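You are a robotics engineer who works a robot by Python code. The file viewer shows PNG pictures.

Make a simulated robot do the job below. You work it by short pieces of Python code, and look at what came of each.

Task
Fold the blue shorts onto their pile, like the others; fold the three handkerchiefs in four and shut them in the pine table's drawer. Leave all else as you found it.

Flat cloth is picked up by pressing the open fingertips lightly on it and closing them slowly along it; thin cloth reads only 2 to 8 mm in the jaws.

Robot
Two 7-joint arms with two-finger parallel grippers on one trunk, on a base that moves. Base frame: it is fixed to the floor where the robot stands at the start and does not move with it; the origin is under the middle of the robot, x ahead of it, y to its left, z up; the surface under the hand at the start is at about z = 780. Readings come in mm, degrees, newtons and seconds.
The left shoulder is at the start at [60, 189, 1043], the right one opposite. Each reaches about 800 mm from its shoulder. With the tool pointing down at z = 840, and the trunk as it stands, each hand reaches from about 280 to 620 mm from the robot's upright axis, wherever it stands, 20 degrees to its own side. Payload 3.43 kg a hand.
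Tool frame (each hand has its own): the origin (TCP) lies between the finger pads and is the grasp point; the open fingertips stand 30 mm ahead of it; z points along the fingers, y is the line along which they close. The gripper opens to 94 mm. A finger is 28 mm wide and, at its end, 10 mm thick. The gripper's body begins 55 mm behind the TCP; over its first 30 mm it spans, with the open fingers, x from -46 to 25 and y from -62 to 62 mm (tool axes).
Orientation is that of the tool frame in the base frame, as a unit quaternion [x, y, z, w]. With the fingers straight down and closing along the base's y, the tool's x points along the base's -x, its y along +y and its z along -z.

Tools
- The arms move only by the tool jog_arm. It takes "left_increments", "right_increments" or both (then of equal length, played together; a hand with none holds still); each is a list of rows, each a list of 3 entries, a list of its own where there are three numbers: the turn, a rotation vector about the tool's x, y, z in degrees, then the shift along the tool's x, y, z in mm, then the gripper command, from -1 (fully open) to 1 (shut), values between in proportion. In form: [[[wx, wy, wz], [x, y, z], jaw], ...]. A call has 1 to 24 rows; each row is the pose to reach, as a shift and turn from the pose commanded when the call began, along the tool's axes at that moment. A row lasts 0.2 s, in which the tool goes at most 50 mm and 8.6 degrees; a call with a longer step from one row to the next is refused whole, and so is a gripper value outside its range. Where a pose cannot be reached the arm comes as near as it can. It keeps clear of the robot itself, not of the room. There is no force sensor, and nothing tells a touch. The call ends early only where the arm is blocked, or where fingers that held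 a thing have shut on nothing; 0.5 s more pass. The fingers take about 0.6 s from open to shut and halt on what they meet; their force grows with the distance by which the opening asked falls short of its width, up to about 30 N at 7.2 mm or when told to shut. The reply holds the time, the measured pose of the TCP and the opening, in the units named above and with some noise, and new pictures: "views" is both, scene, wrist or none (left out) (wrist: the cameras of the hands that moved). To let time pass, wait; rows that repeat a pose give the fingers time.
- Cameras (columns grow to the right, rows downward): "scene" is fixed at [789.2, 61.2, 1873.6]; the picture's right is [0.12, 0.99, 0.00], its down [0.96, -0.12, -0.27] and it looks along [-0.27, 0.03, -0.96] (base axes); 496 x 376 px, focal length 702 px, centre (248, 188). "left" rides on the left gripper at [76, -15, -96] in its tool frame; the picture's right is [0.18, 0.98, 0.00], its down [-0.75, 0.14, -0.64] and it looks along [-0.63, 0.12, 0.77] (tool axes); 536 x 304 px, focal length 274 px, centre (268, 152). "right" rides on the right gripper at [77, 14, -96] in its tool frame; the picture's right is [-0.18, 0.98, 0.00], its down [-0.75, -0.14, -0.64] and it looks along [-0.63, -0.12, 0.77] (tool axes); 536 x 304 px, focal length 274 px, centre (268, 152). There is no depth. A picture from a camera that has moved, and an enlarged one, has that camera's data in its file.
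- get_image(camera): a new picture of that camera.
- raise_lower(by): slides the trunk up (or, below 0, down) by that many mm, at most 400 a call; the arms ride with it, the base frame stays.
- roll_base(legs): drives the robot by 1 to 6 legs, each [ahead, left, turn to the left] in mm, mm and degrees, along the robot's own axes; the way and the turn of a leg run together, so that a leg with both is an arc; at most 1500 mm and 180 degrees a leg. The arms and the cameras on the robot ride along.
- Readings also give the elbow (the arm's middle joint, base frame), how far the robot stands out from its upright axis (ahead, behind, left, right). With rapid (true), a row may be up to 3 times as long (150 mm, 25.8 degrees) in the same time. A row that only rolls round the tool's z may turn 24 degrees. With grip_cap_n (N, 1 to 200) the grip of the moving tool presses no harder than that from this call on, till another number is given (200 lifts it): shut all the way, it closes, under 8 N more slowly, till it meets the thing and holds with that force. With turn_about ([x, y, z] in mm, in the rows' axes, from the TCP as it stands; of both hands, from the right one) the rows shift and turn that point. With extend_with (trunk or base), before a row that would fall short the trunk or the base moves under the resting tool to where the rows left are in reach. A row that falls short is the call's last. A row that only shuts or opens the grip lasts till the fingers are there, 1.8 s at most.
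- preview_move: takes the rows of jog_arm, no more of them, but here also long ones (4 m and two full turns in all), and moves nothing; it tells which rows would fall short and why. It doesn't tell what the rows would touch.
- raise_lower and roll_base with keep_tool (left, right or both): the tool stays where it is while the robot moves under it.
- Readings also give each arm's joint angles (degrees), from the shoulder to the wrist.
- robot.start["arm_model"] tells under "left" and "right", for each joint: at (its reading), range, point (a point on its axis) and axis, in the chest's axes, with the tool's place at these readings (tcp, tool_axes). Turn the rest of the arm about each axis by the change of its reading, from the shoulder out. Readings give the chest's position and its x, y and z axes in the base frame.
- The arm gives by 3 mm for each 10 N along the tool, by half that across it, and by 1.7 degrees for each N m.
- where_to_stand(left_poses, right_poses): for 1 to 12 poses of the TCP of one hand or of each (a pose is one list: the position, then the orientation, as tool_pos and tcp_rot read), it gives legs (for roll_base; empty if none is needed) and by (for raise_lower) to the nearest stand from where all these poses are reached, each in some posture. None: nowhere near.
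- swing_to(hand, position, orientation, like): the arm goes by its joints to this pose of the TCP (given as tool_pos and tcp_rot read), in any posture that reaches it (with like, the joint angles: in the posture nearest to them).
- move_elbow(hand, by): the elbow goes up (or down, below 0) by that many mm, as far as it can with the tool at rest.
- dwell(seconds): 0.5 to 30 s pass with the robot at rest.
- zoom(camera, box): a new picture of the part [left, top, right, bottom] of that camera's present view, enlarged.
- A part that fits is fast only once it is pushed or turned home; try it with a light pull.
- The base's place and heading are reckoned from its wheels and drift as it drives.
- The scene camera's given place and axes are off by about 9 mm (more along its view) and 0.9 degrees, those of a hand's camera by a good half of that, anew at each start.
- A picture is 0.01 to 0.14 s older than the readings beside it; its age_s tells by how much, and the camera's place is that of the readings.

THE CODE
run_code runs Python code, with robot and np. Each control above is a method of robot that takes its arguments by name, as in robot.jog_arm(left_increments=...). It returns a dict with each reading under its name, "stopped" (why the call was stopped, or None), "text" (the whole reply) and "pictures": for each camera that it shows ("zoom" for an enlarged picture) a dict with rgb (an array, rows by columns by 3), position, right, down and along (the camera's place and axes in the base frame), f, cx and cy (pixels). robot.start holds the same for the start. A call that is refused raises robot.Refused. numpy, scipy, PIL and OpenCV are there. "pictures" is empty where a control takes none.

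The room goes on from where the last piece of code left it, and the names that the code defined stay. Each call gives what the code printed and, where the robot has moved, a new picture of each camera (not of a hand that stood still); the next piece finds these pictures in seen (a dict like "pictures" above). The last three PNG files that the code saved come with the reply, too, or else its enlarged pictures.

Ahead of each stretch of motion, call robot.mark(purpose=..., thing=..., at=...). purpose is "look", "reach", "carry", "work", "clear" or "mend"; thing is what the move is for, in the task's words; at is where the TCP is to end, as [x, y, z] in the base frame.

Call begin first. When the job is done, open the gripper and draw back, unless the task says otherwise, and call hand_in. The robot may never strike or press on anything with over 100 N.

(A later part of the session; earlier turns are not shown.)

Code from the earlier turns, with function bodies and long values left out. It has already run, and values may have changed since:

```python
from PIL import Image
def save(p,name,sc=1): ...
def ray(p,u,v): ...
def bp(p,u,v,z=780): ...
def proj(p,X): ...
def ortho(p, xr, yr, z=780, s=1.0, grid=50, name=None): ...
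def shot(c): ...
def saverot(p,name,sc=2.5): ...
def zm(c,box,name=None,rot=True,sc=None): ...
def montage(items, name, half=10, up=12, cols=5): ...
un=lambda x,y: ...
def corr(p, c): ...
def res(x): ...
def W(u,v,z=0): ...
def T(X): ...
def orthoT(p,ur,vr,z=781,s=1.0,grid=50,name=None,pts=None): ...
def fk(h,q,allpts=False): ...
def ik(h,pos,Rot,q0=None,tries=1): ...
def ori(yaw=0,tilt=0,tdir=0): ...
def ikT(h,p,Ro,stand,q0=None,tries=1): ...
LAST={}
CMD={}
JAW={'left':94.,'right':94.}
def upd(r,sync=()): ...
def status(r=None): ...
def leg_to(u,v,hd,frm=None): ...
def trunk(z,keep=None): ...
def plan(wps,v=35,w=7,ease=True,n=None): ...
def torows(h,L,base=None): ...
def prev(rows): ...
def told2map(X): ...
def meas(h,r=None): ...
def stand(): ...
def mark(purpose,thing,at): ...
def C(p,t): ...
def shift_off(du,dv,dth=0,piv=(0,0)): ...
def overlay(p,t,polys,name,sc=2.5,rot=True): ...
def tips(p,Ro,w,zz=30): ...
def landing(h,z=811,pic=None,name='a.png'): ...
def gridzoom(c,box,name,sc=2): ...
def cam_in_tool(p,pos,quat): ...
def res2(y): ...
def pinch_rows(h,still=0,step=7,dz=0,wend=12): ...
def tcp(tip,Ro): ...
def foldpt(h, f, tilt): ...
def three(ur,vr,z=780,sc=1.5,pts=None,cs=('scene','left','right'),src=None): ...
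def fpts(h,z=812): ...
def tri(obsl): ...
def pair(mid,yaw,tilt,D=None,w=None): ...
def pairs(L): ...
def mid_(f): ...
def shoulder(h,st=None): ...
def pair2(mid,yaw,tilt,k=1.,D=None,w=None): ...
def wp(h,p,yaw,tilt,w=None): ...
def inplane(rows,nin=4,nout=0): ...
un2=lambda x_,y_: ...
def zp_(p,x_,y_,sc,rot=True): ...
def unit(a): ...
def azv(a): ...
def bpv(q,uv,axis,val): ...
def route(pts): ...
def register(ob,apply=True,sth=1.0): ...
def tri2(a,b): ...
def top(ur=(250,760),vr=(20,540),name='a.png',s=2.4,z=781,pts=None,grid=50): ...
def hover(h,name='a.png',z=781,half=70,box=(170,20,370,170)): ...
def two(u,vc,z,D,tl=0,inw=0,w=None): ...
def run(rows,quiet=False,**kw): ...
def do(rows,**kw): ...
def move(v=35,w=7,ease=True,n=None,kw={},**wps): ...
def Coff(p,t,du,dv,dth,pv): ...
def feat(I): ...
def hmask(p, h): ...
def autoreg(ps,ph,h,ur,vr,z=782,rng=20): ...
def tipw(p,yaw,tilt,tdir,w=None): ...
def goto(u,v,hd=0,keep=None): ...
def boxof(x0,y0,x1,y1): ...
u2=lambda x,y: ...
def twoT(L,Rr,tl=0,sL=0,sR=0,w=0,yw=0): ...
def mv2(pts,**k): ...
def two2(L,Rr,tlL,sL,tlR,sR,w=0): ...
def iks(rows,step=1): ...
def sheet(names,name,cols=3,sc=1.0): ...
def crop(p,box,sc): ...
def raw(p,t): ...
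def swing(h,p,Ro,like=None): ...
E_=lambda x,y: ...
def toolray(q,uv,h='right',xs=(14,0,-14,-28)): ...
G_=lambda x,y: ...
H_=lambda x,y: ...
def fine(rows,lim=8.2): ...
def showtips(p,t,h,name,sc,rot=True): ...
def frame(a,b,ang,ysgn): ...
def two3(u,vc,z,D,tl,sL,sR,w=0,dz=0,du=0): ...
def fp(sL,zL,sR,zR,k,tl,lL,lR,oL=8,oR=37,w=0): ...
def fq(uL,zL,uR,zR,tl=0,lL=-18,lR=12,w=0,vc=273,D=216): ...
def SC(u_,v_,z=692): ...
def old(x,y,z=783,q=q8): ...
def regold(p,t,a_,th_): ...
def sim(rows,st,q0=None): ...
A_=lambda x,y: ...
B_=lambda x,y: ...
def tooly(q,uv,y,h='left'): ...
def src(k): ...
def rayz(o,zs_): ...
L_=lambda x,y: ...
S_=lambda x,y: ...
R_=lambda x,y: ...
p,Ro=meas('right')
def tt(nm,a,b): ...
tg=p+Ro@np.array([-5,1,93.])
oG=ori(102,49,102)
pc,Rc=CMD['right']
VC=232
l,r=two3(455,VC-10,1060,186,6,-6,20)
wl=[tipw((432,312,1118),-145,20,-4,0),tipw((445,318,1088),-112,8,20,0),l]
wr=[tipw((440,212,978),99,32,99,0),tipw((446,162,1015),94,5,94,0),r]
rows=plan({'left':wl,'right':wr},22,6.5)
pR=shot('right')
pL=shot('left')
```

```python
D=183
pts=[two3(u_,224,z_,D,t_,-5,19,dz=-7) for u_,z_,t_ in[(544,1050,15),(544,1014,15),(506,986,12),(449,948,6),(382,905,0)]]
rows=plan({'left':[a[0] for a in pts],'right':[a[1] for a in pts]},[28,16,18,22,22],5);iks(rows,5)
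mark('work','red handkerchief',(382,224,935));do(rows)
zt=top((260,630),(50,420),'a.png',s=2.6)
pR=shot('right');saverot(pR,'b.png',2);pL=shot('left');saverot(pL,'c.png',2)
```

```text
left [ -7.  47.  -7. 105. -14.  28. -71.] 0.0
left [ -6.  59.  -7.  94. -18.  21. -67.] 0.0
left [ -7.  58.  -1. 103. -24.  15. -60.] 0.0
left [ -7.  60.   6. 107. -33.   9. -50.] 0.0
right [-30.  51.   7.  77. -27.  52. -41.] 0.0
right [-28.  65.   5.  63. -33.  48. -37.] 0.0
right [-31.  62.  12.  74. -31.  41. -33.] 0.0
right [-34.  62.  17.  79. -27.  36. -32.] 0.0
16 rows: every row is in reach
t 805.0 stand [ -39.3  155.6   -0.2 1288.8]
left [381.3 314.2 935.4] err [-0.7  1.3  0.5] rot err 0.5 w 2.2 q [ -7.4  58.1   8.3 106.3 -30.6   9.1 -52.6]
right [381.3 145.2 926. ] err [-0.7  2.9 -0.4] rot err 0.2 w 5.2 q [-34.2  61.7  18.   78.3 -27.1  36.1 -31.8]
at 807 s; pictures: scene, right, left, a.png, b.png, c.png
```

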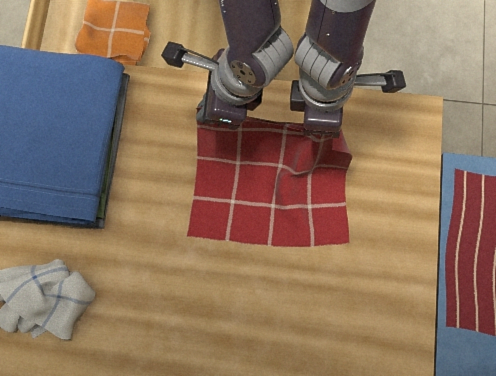

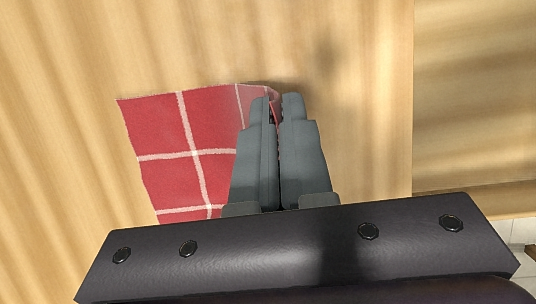

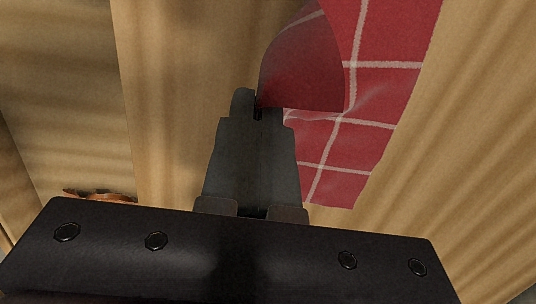

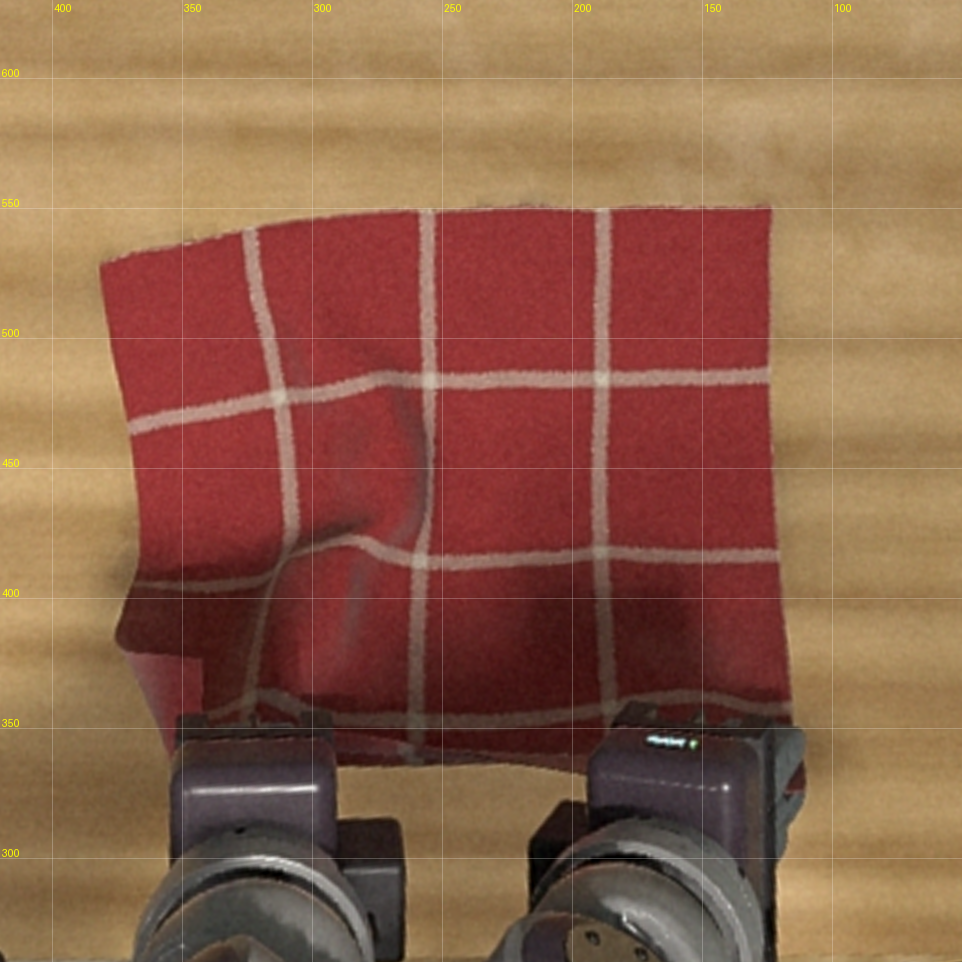

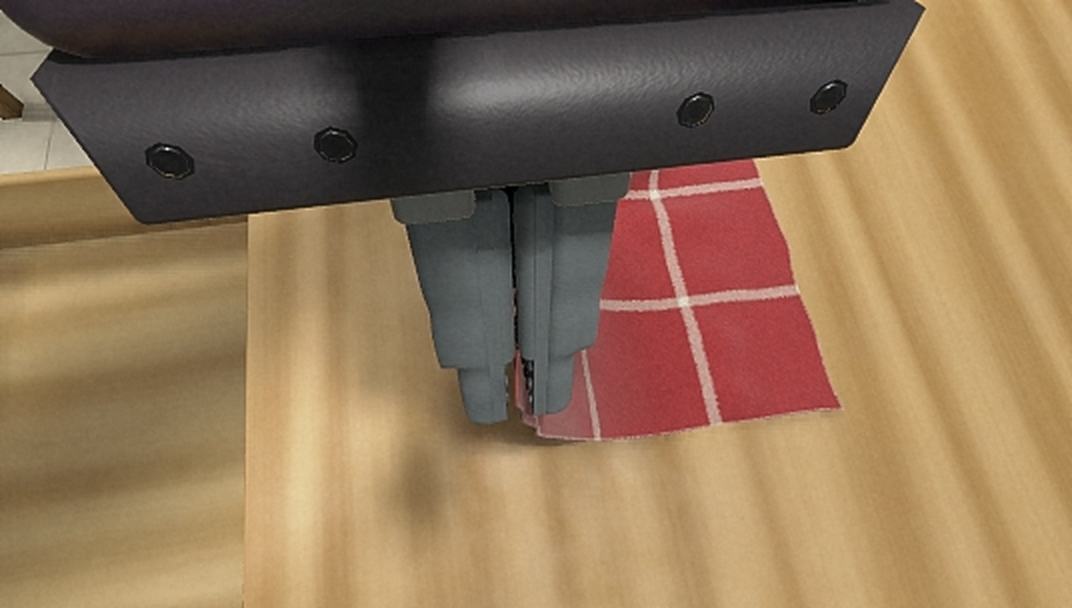

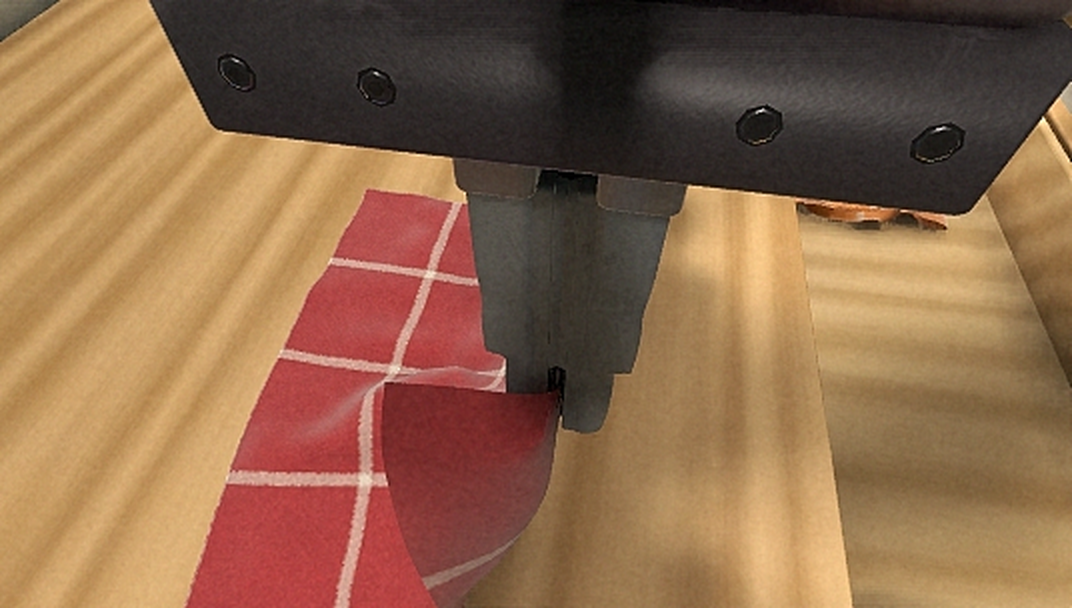

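```python
pts=[fq(410,884,410,880,0,-5,17,vc=230,D=183),fq(460,858,462,858,1,-5,15,vc=235,D=183),fq(500,826,503,826,3,-5,13,vc=237,D=183),fq(527,796,528,795,4,-5,12,vc=237,D=183)]
rows=plan({'left':[a[0] for a in pts],'right':[a[1] for a in pts]},[16,18,16,12],4);iks(rows,4);prev(rows)
rel=[fq(537,794,539,793,7,-5,11,w=24,vc=237,D=185),fq(556,797,556,796,12,-5,10,w=32,vc=237,D=190),fq(568,825,568,825,15,-4,8,w=36,vc=237,D=196)]
iks({'right':[a[1] for a in rel]})
```

```text
left [ -7.  60.   8. 105. -30.  10. -53.] 0.0
left [ -5.  72.   1.  91. -18.  16. -67.] 0.0
left [ -4.  84.  -3.  75. -14.  23. -73.] 0.0
left [ -4.  95.  -6.  60. -11.  28. -76.] 0.0
left [ -4.  96.  -7.  59. -11.  29. -76.] 0.0
right [-34.  63.  17.  77. -27.  36. -33.] 0.0
right [-30.  75.  11.  63. -22.  41. -43.] 0.0
right [-27.  92.   2.  44. -18.  47. -50.] 0.0
right [-25. 113. -12.  25. -15.  55. -56.] 5.6
right [-25. 114. -12.  24. -15.  55. -56.] 7.0
14 rows: right hand would fall short: row 12, 13, 14 (row 12: joint 6 at its end (1 is at the shoulder); short by 7.0 mm and 0.0 degrees; the last pose is in reach with the trunk moved by -50.0 mm; with extend_with the robot looks for a place from which the rows are in reach)
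right [-25. 117. -12.  20. -16.  54. -56.] 5.5
right [-24. 117. -12.  20. -18.  50. -54.] 1.8
right [-23. 126. -26.  17. -16.  55. -57.] 7.2
at 810 s; pictures: scene
```

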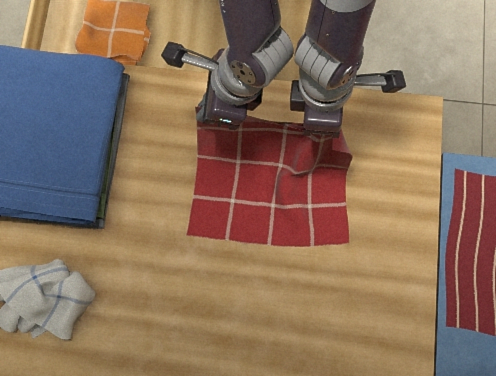

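```python
st=stand()
for cz in(1250,1230,1205,1180):
    s2=st.copy();s2[3]=cz;print(cz)
    for h,i in(('left',0),('right',1)):
        q=LAST[h+'_joint angles'];out=[]
        for a in [(CMD['left'],CMD['right'])]+pts[1:]+rel:
            q,e=ikT(h,a[i][0],a[i][1],s2,q0=q);out.append((int(q[3]),int(q[5]),round(e,1)))
        print(' ',h,out)
```

```text
1250
  left [(110, 12, np.float64(0.0)), (90, 20, np.float64(0.0)), (78, 23, np.float64(0.0)), (66, 27, np.float64(0.0)), (66, 24, np.float64(0.0)), (66, 19, np.float64(0.0)), (70, 16, np.float64(0.0))]
  right [(82, 37, np.float64(0.0)), (62, 43, np.float64(0.0)), (49, 46, np.float64(0.0)), (32, 53, np.float64(0.0)), (33, 49, np.float64(0.0)), (36, 42, np.float64(0.0)), (45, 35, np.float64(0.0))]
1230
  left [(112, 13, np.float64(0.0)), (92, 21, np.float64(0.0)), (80, 24, np.float64(0.0)), (69, 27, np.float64(0.0)), (69, 24, np.float64(0.0)), (69, 19, np.float64(0.0)), (73, 16, np.float64(0.0))]
  right [(84, 39, np.float64(0.0)), (65, 44, np.float64(0.0)), (52, 46, np.float64(0.0)), (38, 51, np.float64(0.0)), (39, 47, np.float64(0.0)), (41, 40, np.float64(0.0)), (48, 34, np.float64(0.0))]
1205
  left [(114, 16, np.float64(0.0)), (95, 23, np.float64(0.0)), (83, 25, np.float64(0.0)), (73, 28, np.float64(0.0)), (73, 24, np.float64(0.0)), (73, 19, np.float64(0.0)), (76, 17, np.float64(0.0))]
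  right [(86, 41, np.float64(0.0)), (67, 45, np.float64(0.0)), (55, 47, np.float64(0.0)), (43, 50, np.float64(0.0)), (44, 46, np.float64(0.0)), (46, 40, np.float64(0.0)), (52, 35, np.float64(0.0))]
1180
  left [(116, 19, np.float64(0.0)), (96, 25, np.float64(0.0)), (86, 27, np.float64(0.0)), (76, 29, np.float64(0.0)), (76, 25, np.float64(0.0)), (76, 20, np.float64(0.0)), (79, 18, np.float64(0.0))]
  right [(88, 43, np.float64(0.0)), (70, 46, np.float64(0.0)), (58, 47, np.float64(0.0)), (47, 50, np.float64(0.0)), (48, 46, np.float64(0.0)), (50, 40, np.float64(0.0)), (55, 35, np.float64(0.0))]
at 810 s; pictures: none, as the robot has not moved
```

```python
mark('work','red handkerchief',(527,237,825))
trunk(1205,keep='both');JAW['left']=JAW['right']=0
rows=plan({'left':[a[0] for a in pts],'right':[a[1] for a in pts]},[16,18,16,12],4);do(rows)
zt=top((330,630),(70,420),'a.png',s=2.8)
pR=shot('right');saverot(pR,'b.png',2);pL=shot('left');saverot(pL,'c.png',2)
```

```text
t 813.5 stand [ -39.3  155.6   -0.2 1211.1]
left [380.8 313.7 934.8] err [0. 0. 0.] rot err 0.0 w 2.2 q [ -7.5  43.8   9.8 111.1 -16.5  16.5 -66.9]
right [382.  144.9 926.2] err [0. 0. 0.] rot err 0.0 w 5.2 q [-34.1  49.4  17.7  85.3 -24.2  41.1 -35.7]
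14 rows: every row is in reach
t 816.9 stand [ -39.3  155.6   -0.2 1211.5]
left [525.5 326.6 826.2] err [0.6 0.7 0.4] rot err 0.4 w 2.2 q [ -4.1  77.9   1.   68.8 -10.7  29.3 -76.3]
right [526.5 152.7 824.7] err [0.6 1.  0.4] rot err 0.2 w 5.2 q [-25.   88.1   1.9  42.  -16.5  50.5 -53.9]
at 819 s; pictures: scene, right, left, a.png, b.png, c.png
```

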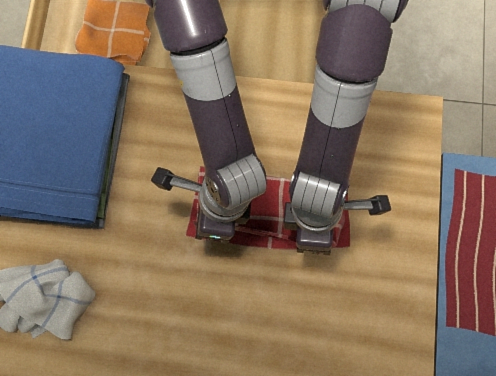

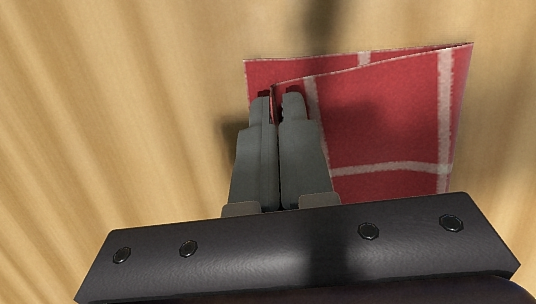

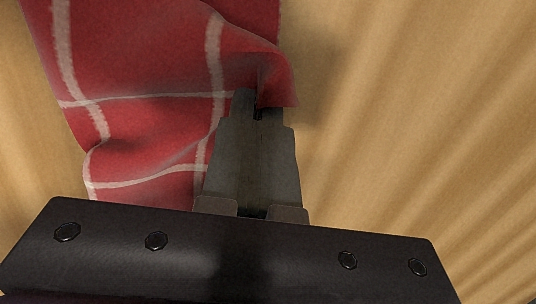

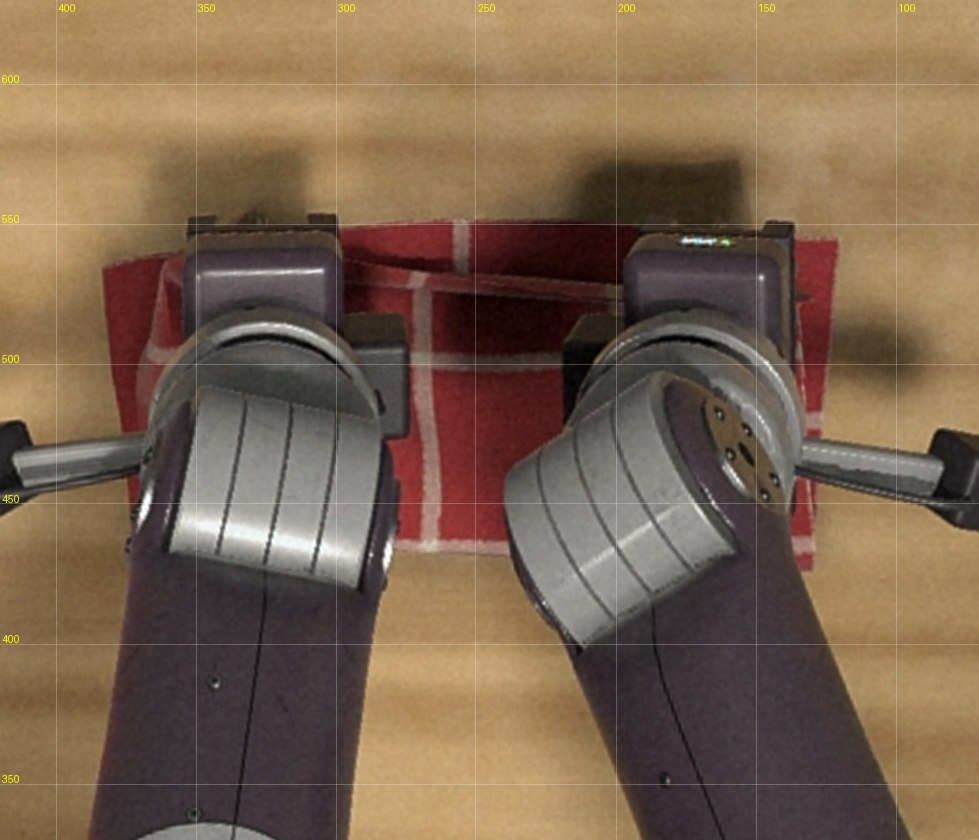

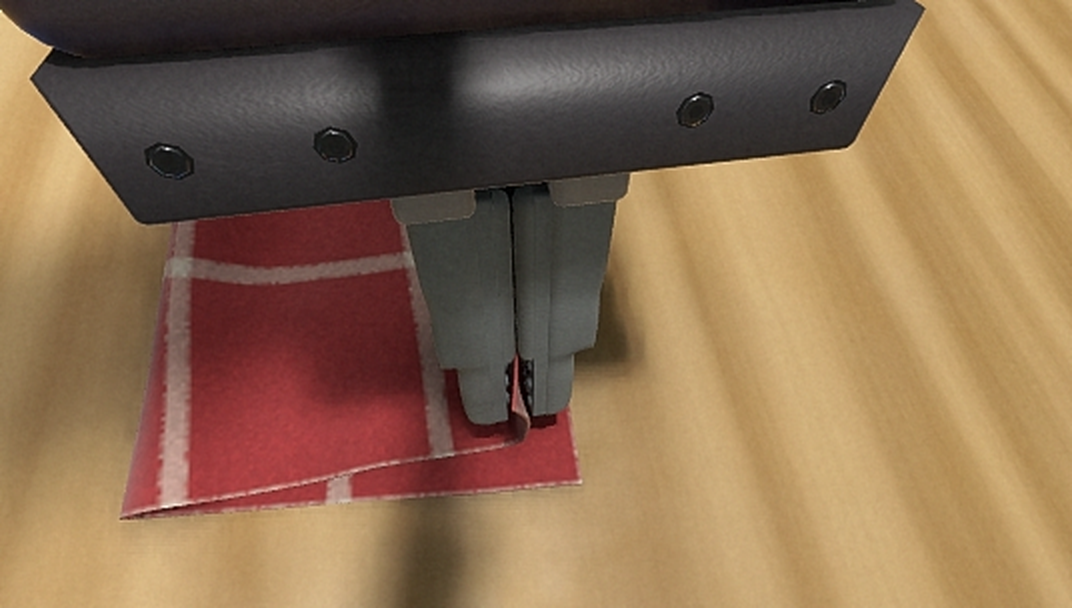

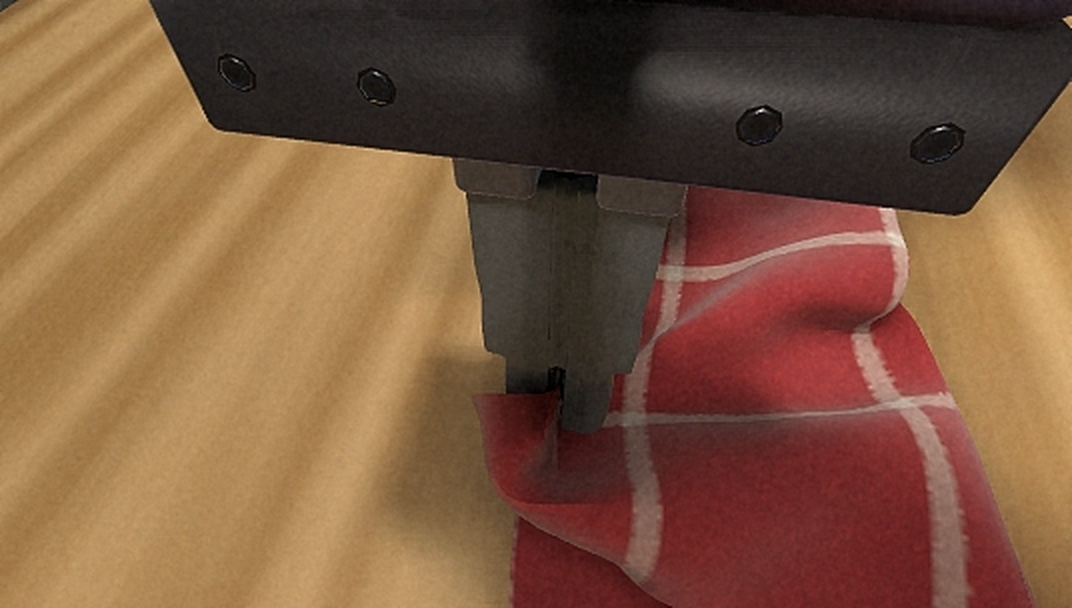

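```python
rel=[fq(535,795,536,793,7,-5,11,w=24,vc=236,D=184),fq(553,797,554,796,12,-5,10,w=32,vc=236,D=190),fq(566,825,566,825,15,-4,8,w=36,vc=236,D=196)]
rows=plan({'left':[a[0] for a in rel],'right':[a[1] for a in rel]},[4,9,14],4,ease=False)
mark('clear','red handkerchief',(545,236,900));do(rows,quiet=True)
move(v=28,w=6,left=[tipw((520,420,930),-80,0,0,36)],right=[tipw((500,110,900),45,5,10,66)])
zt=top((390,600),(90,420),'a.png',s=3.2)
pR=shot('right');saverot(pR,'b.png',2);pL=shot('left');saverot(pL,'c.png',2)
```

```text
6 rows: every row is in reach
10 rows: every row is in reach
t 823.7 stand [ -39.3  155.6   -0.2 1211.5]
left [520.8 420.9 960.1] err [0.8 0.9 0.1] rot err 0.5 w 36.3 q [  8.5  61.   -1.5  77.   -0.7  43.4 -87.8]
right [497.6 109.2 930.1] err [ 0.2 -0.4  0.2] rot err 0.2 w 65.1 q [-16.9  53.2  15.8  74.   -1.4  31.8 -27. ]
at 824 s; pictures: scene, right, left, a.png, b.png, c.png
```

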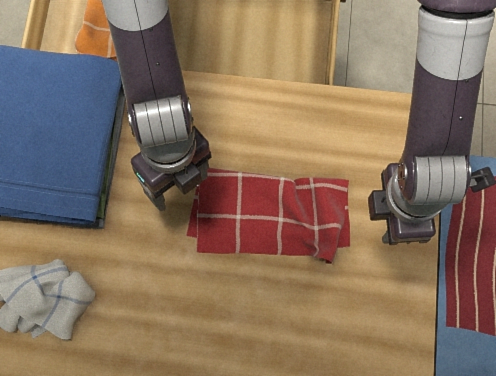

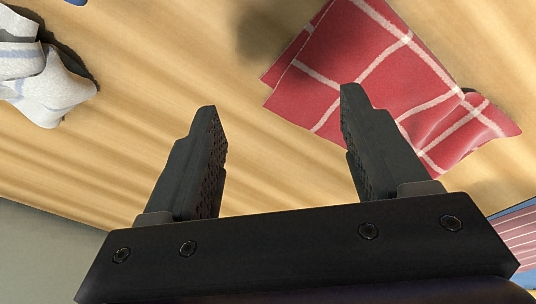

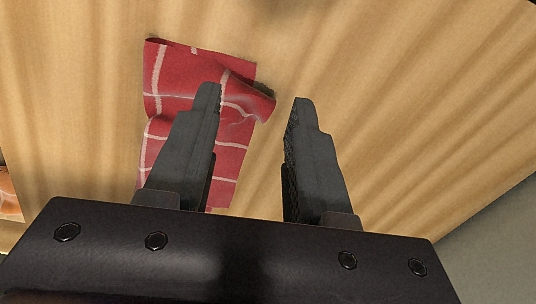

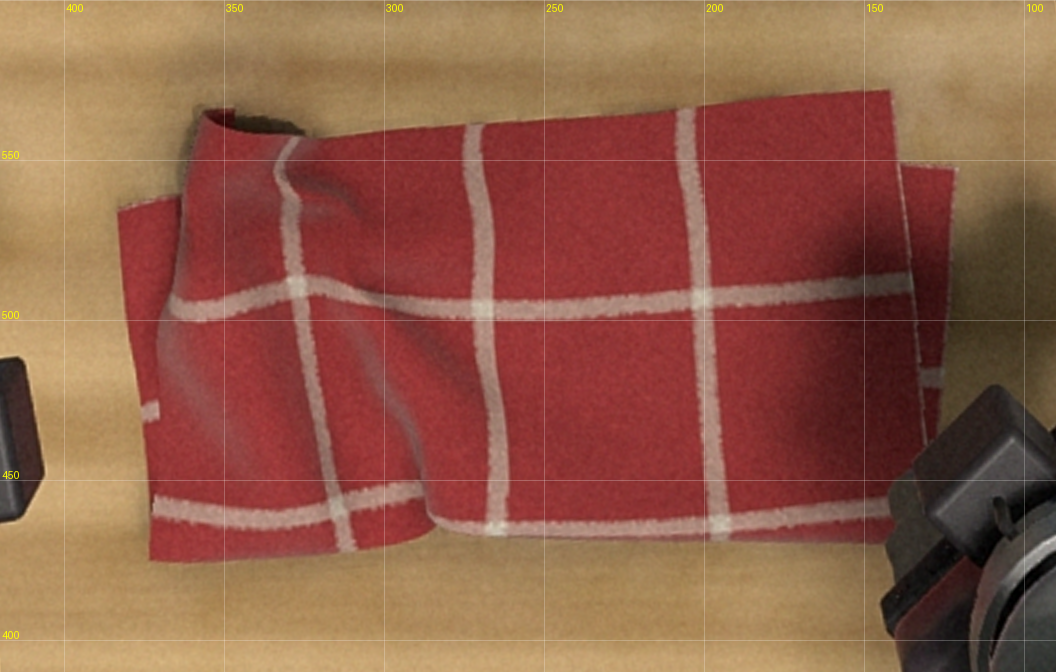

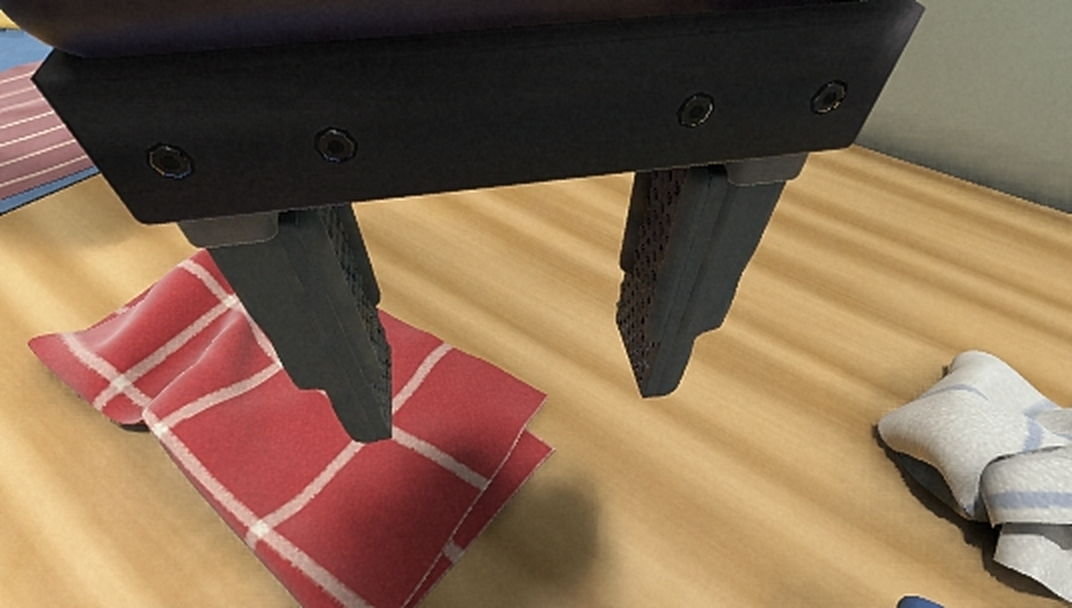

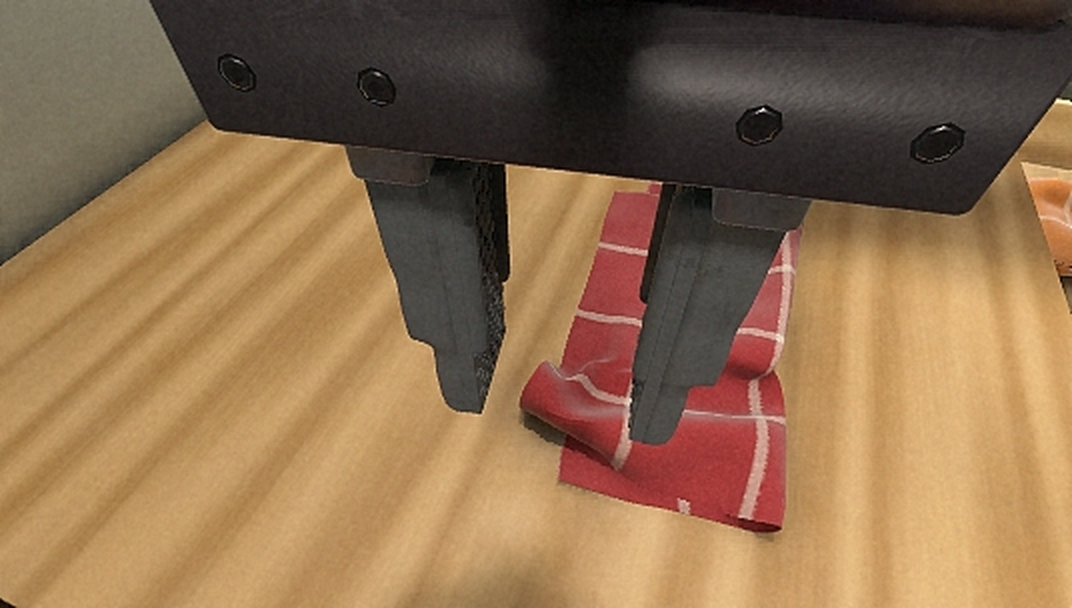

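```python
st=stand();q=LAST['left_joint angles']
for a in[((505,330,900),ori(-30)),((497,258,835),ori(0)),((497,258,808.8),ori(0)),((497,258,945),ori(0)),((400,170,975),ori(0,6,-90))]:
    q,e=ikT('left',a[0],a[1],st,q0=q);print(np.round(q),round(e,1))
v0=16
for bu,cz in[(-262,1180),(-230,1180),(-262,1211),(-200,1211)]:
    s2=np.array([bu,155,0,cz]);q2=q;print(bu,cz)
    for a in[tipw((152,v0-5,830),0,18,-90),tipw((150,v0,778),0,26,-90),tipw((150,v0+59,728),0,31,-90),tipw((150,v0+87,696),0,32,-90)]:
        q2,e=ikT('left',a[0],a[1],s2,q0=q2);print('  ',np.round(q2),round(e,1))
zl=zm('left',(215,50,295,130),'a.png',sc=2.4)
```

```text
[ -1.  65.   2.  79.   0.  34. -28.] 0.0
[-10.  75.   3.  72.   0.  31.  10.] 0.0
[-10.  79.   3.  68.   0.  30.  10.] 0.0
[-10.  59.   1.  83.   0.  37.  10.] 0.0
[-22.  43.   6. 103.  13.  26.  10.] 0.0
-262 1180
   [-36.  56.  16.  83.  47.  20.  -8.] 0.0
   [-33.  55.  37.  66.  75.  23. -38.] 0.0
   [-23.  59.  50.  56.  86.  29. -59.] 0.0
   [-18.  65.  51.  51.  86.  30. -64.] 0.0
-230 1180
   [-39.  48.  29.  82.  54.  17. -12.] 0.0
   [-35.  46.  54.  61.  79.  22. -40.] 0.0
   [-25.  50.  67.  49.  88.  28. -60.] 0.0
   [-20.  57.  67.  43.  88.  30. -65.] 0.0
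-262 1211
   [-36.  60.  19.  78.  50.  19. -11.] 0.0
   [-33.  60.  39.  60.  75.  23. -39.] 0.0
   [-23.  65.  50.  49.  85.  29. -58.] 0.0
   [-18.  72.  49.  44.  84.  30. -62.] 0.0
-200 1211
   [-42.  42.  48.  70.  60.  16. -16.] 0.0
   [-38.  43.  71.  45.  80.  21. -39.] 0.0
   [-27.  51.  82.  31.  88.  27. -57.] 0.0
   [-22.  59.  81.  26.  88.  30. -63.] 0.0
at 824 s; pictures: a.png
```

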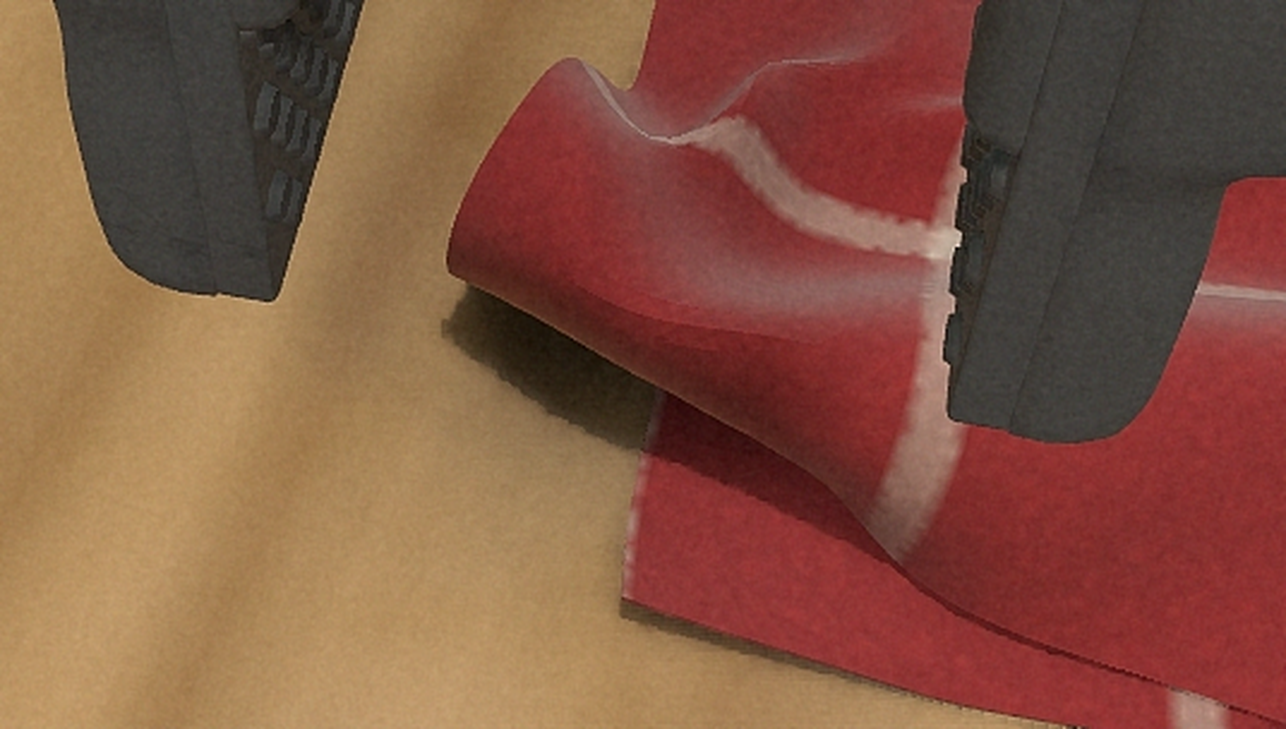

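```python
mark('reach','red handkerchief',(497,258,809))
rows=plan({'left':[((503,300,895),ori(-15),58),((497,258,835),ori(0),58),((497,258,809.5),ori(0),58)],'right':[((440,0,975),ori(48,3,10),50),((400,-90,985),ori(50),44),((385,-125,985),ori(50),40)]},[28,22,9],7);iks(rows,6);do(rows)
zl=zm('left',(130,0,420,180),'a.png',sc=2)
pR=shot('right');saverot(pR,'b.png',2)
```

```text
left [  8.  61.  -1.  78.   0.  43. -85.] 0.0
left [ -1.  62.   1.  80.   0.  36. -35.] 0.0
left [-9. 71.  3. 75.  0. 31.  3.] 0.0
left [-10.  79.   3.  69.   0.  30.  10.] 0.0
left [-10.  79.   3.  69.   0.  30.  10.] 0.0
right [-17.  53.  16.  74.  -1.  32. -28.] 0.0
right [-10.  41.  19.  87.  -0.  29. -37.] 0.0
right [  4.  32.  22.  98.   1.  27. -54.] 0.0
right [ 14.  30.  23. 101.  -0.  26. -64.] 0.0
right [ 14.  30.  23. 101.  -0.  26. -64.] 0.0
20 rows: every row is in reach
t 829.0 stand [ -39.3  155.6   -0.2 1211.5]
left [498.4 258.3 811.1] err [1.4 0.3 1.6] rot err 0.4 w 57.4 q [-10.2  78.    4.3  66.9  -0.5  30.8  10.8]
right [ 384.8 -126.3  984.7] err [-0.2 -1.3 -0.3] rot err 0.2 w 40.3 q [ 14.3  28.9  24.3 100.5   0.4  26.3 -64.7]
at 829 s; pictures: scene, right, left, a.png, b.png
```

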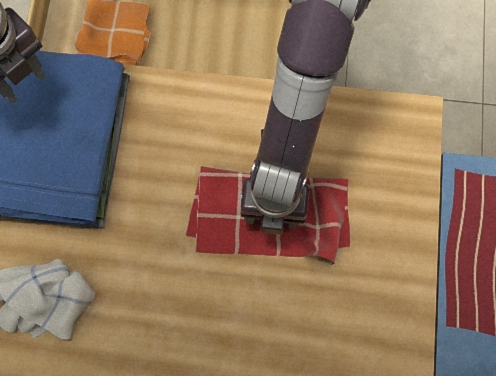

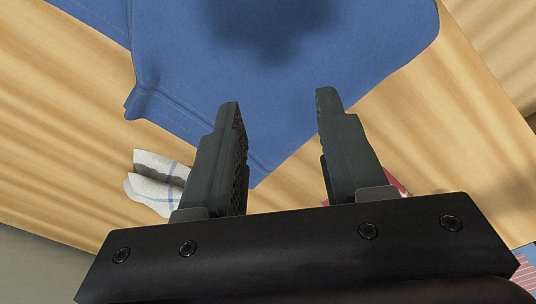

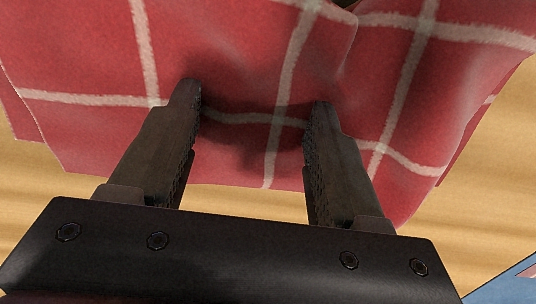

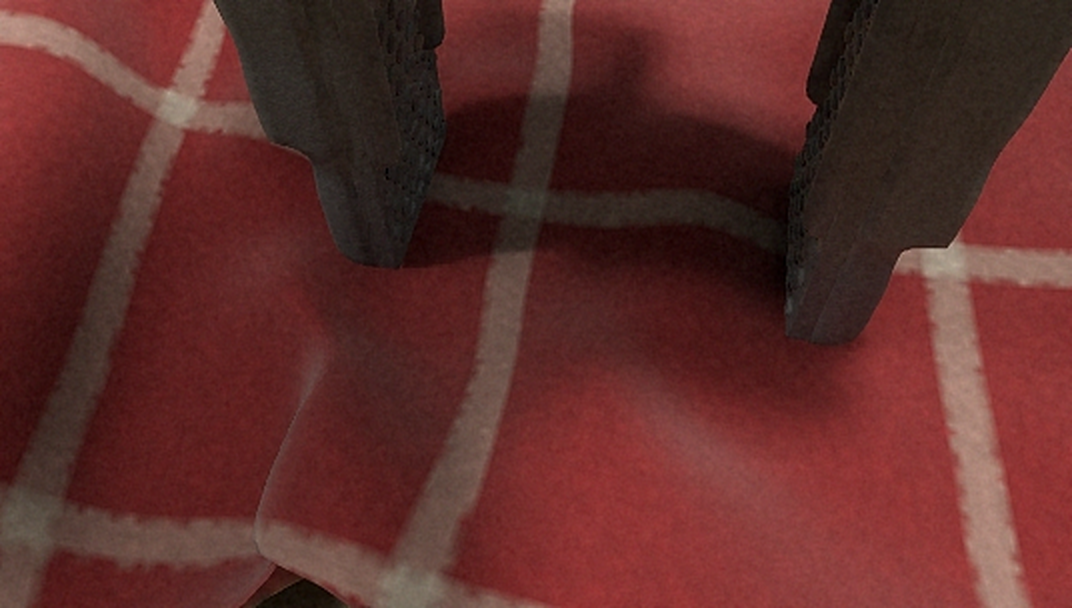

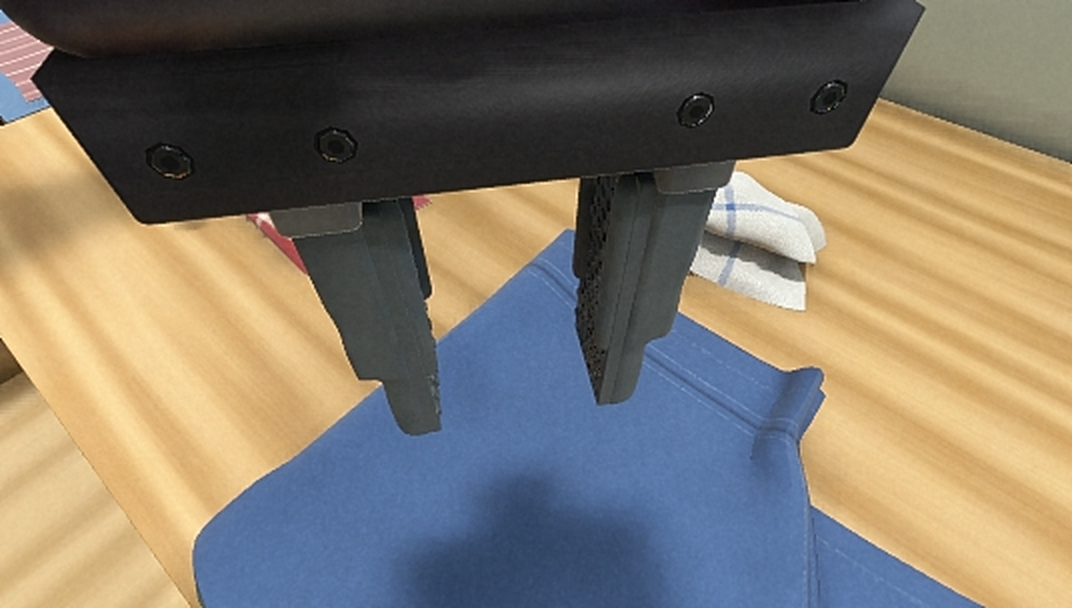

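```python
zW1=zm('right',boxof(820,180,1080,420),'c.png',sc=2);qW1=C(zW1,'right')
mark('work','red handkerchief',CMD['left'][0])
run({'left':pinch_rows('left',step=9,dz=-.3)})
zl=zm('left',(130,0,420,180),'a.png',sc=2)
zt=top((400,600),(120,400),'b.png',s=3.5)
```

```text
t 836.7 stand [ -39.3  155.6   -0.2 1211.5]
left [498.3 258.7 811.1] err [1.3 0.7 1.9] rot err 0.3 w 3.3 q [-10.1  77.8   4.4  67.1  -0.5  30.6  10.6]
right [ 385.3 -125.8  984.9] err [ 0.3 -0.8 -0.1] rot err 0.2 w 40.3 q [ 14.2  29.   24.2 100.4   0.4  26.4 -64.6]
at 837 s; pictures: scene, left, c.png, a.png, b.png
```

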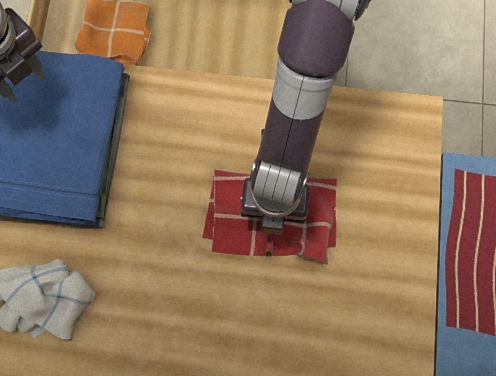

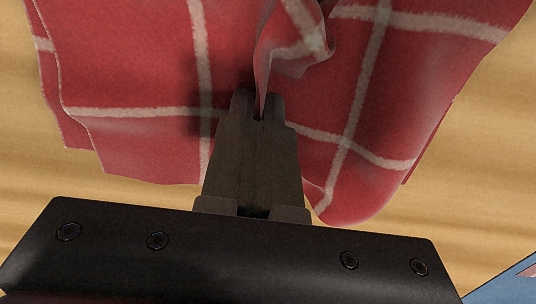

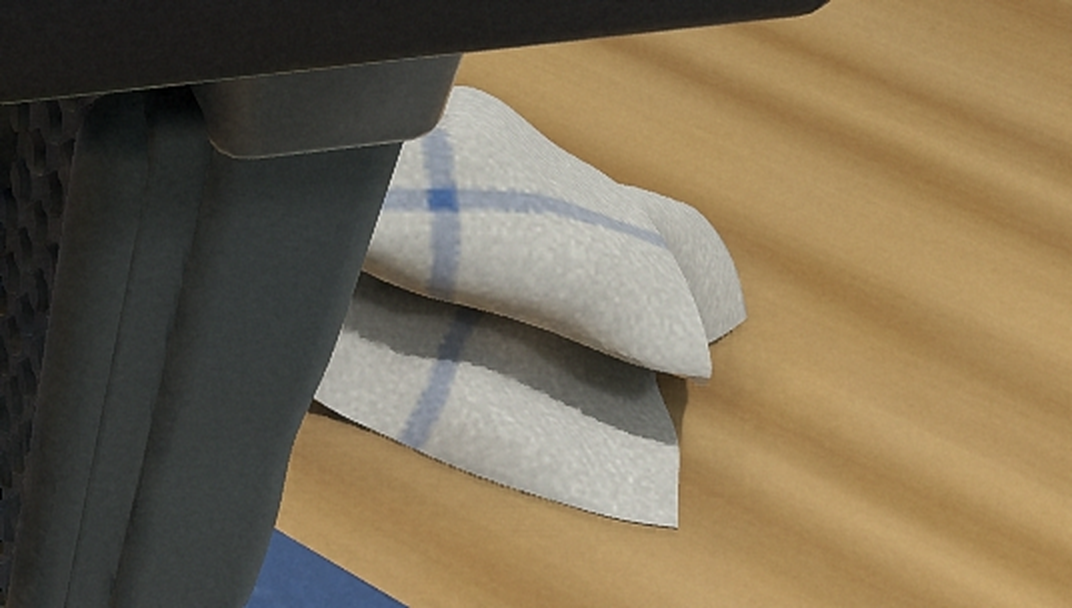

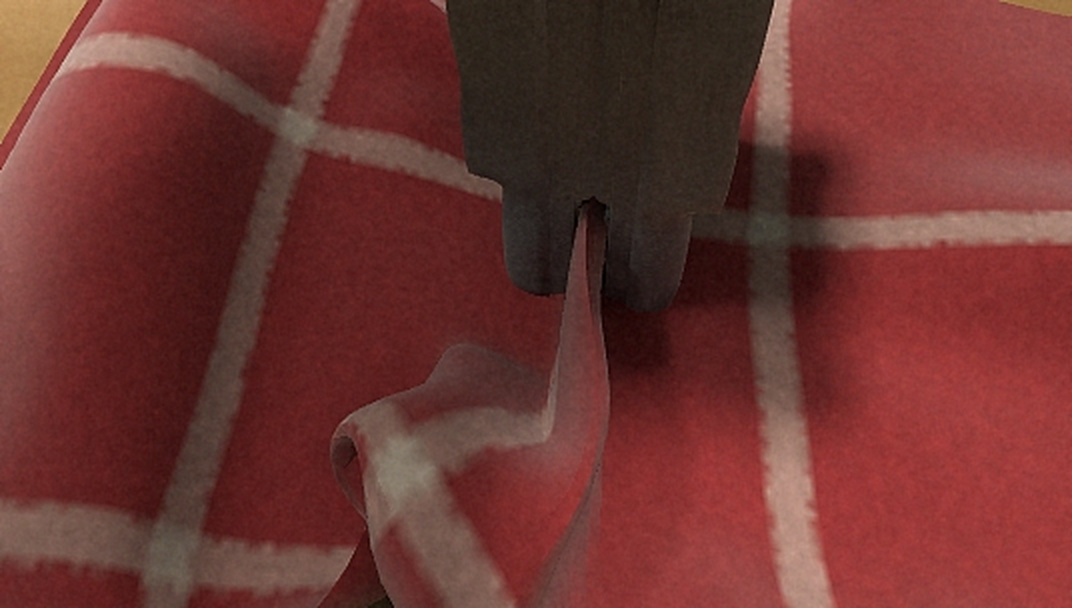

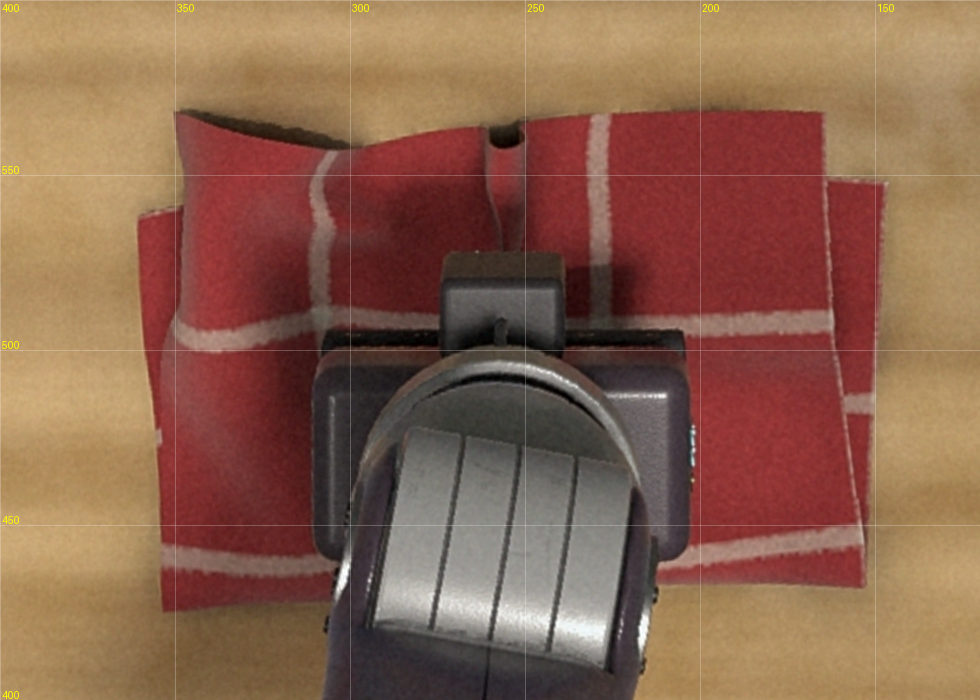

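```python
mark('carry','red handkerchief',(150,100,720))
move(v=[10,16],left=[((498,258.5,850),ori(0),0),((490,255,948),ori(0),0)])
zl=zm('left',(130,0,420,180),'a.png',sc=2)
zs=zm('scene',(220,170,340,290),'c.png',rot=True,sc=2.2)
pR=shot('right');saverot(pR,'b.png',2)
```

```text
12 rows: every row is in reach
t 839.5 stand [ -39.3  155.6   -0.2 1211.5]
left [490.9 255.2 948.4] err [0.9 0.2 0.4] rot err 0.4 w 3.3 q [-10.8  55.8   4.7  82.3  -0.6  37.1  11.3]
right [ 385.6 -125.7  984.8] err [ 0.6 -0.7 -0.2] rot err 0.2 w 40.3 q [ 14.2  29.   24.2 100.5   0.4  26.4 -64.7]
at 841 s; pictures: scene, left, a.png, c.png, b.png
```

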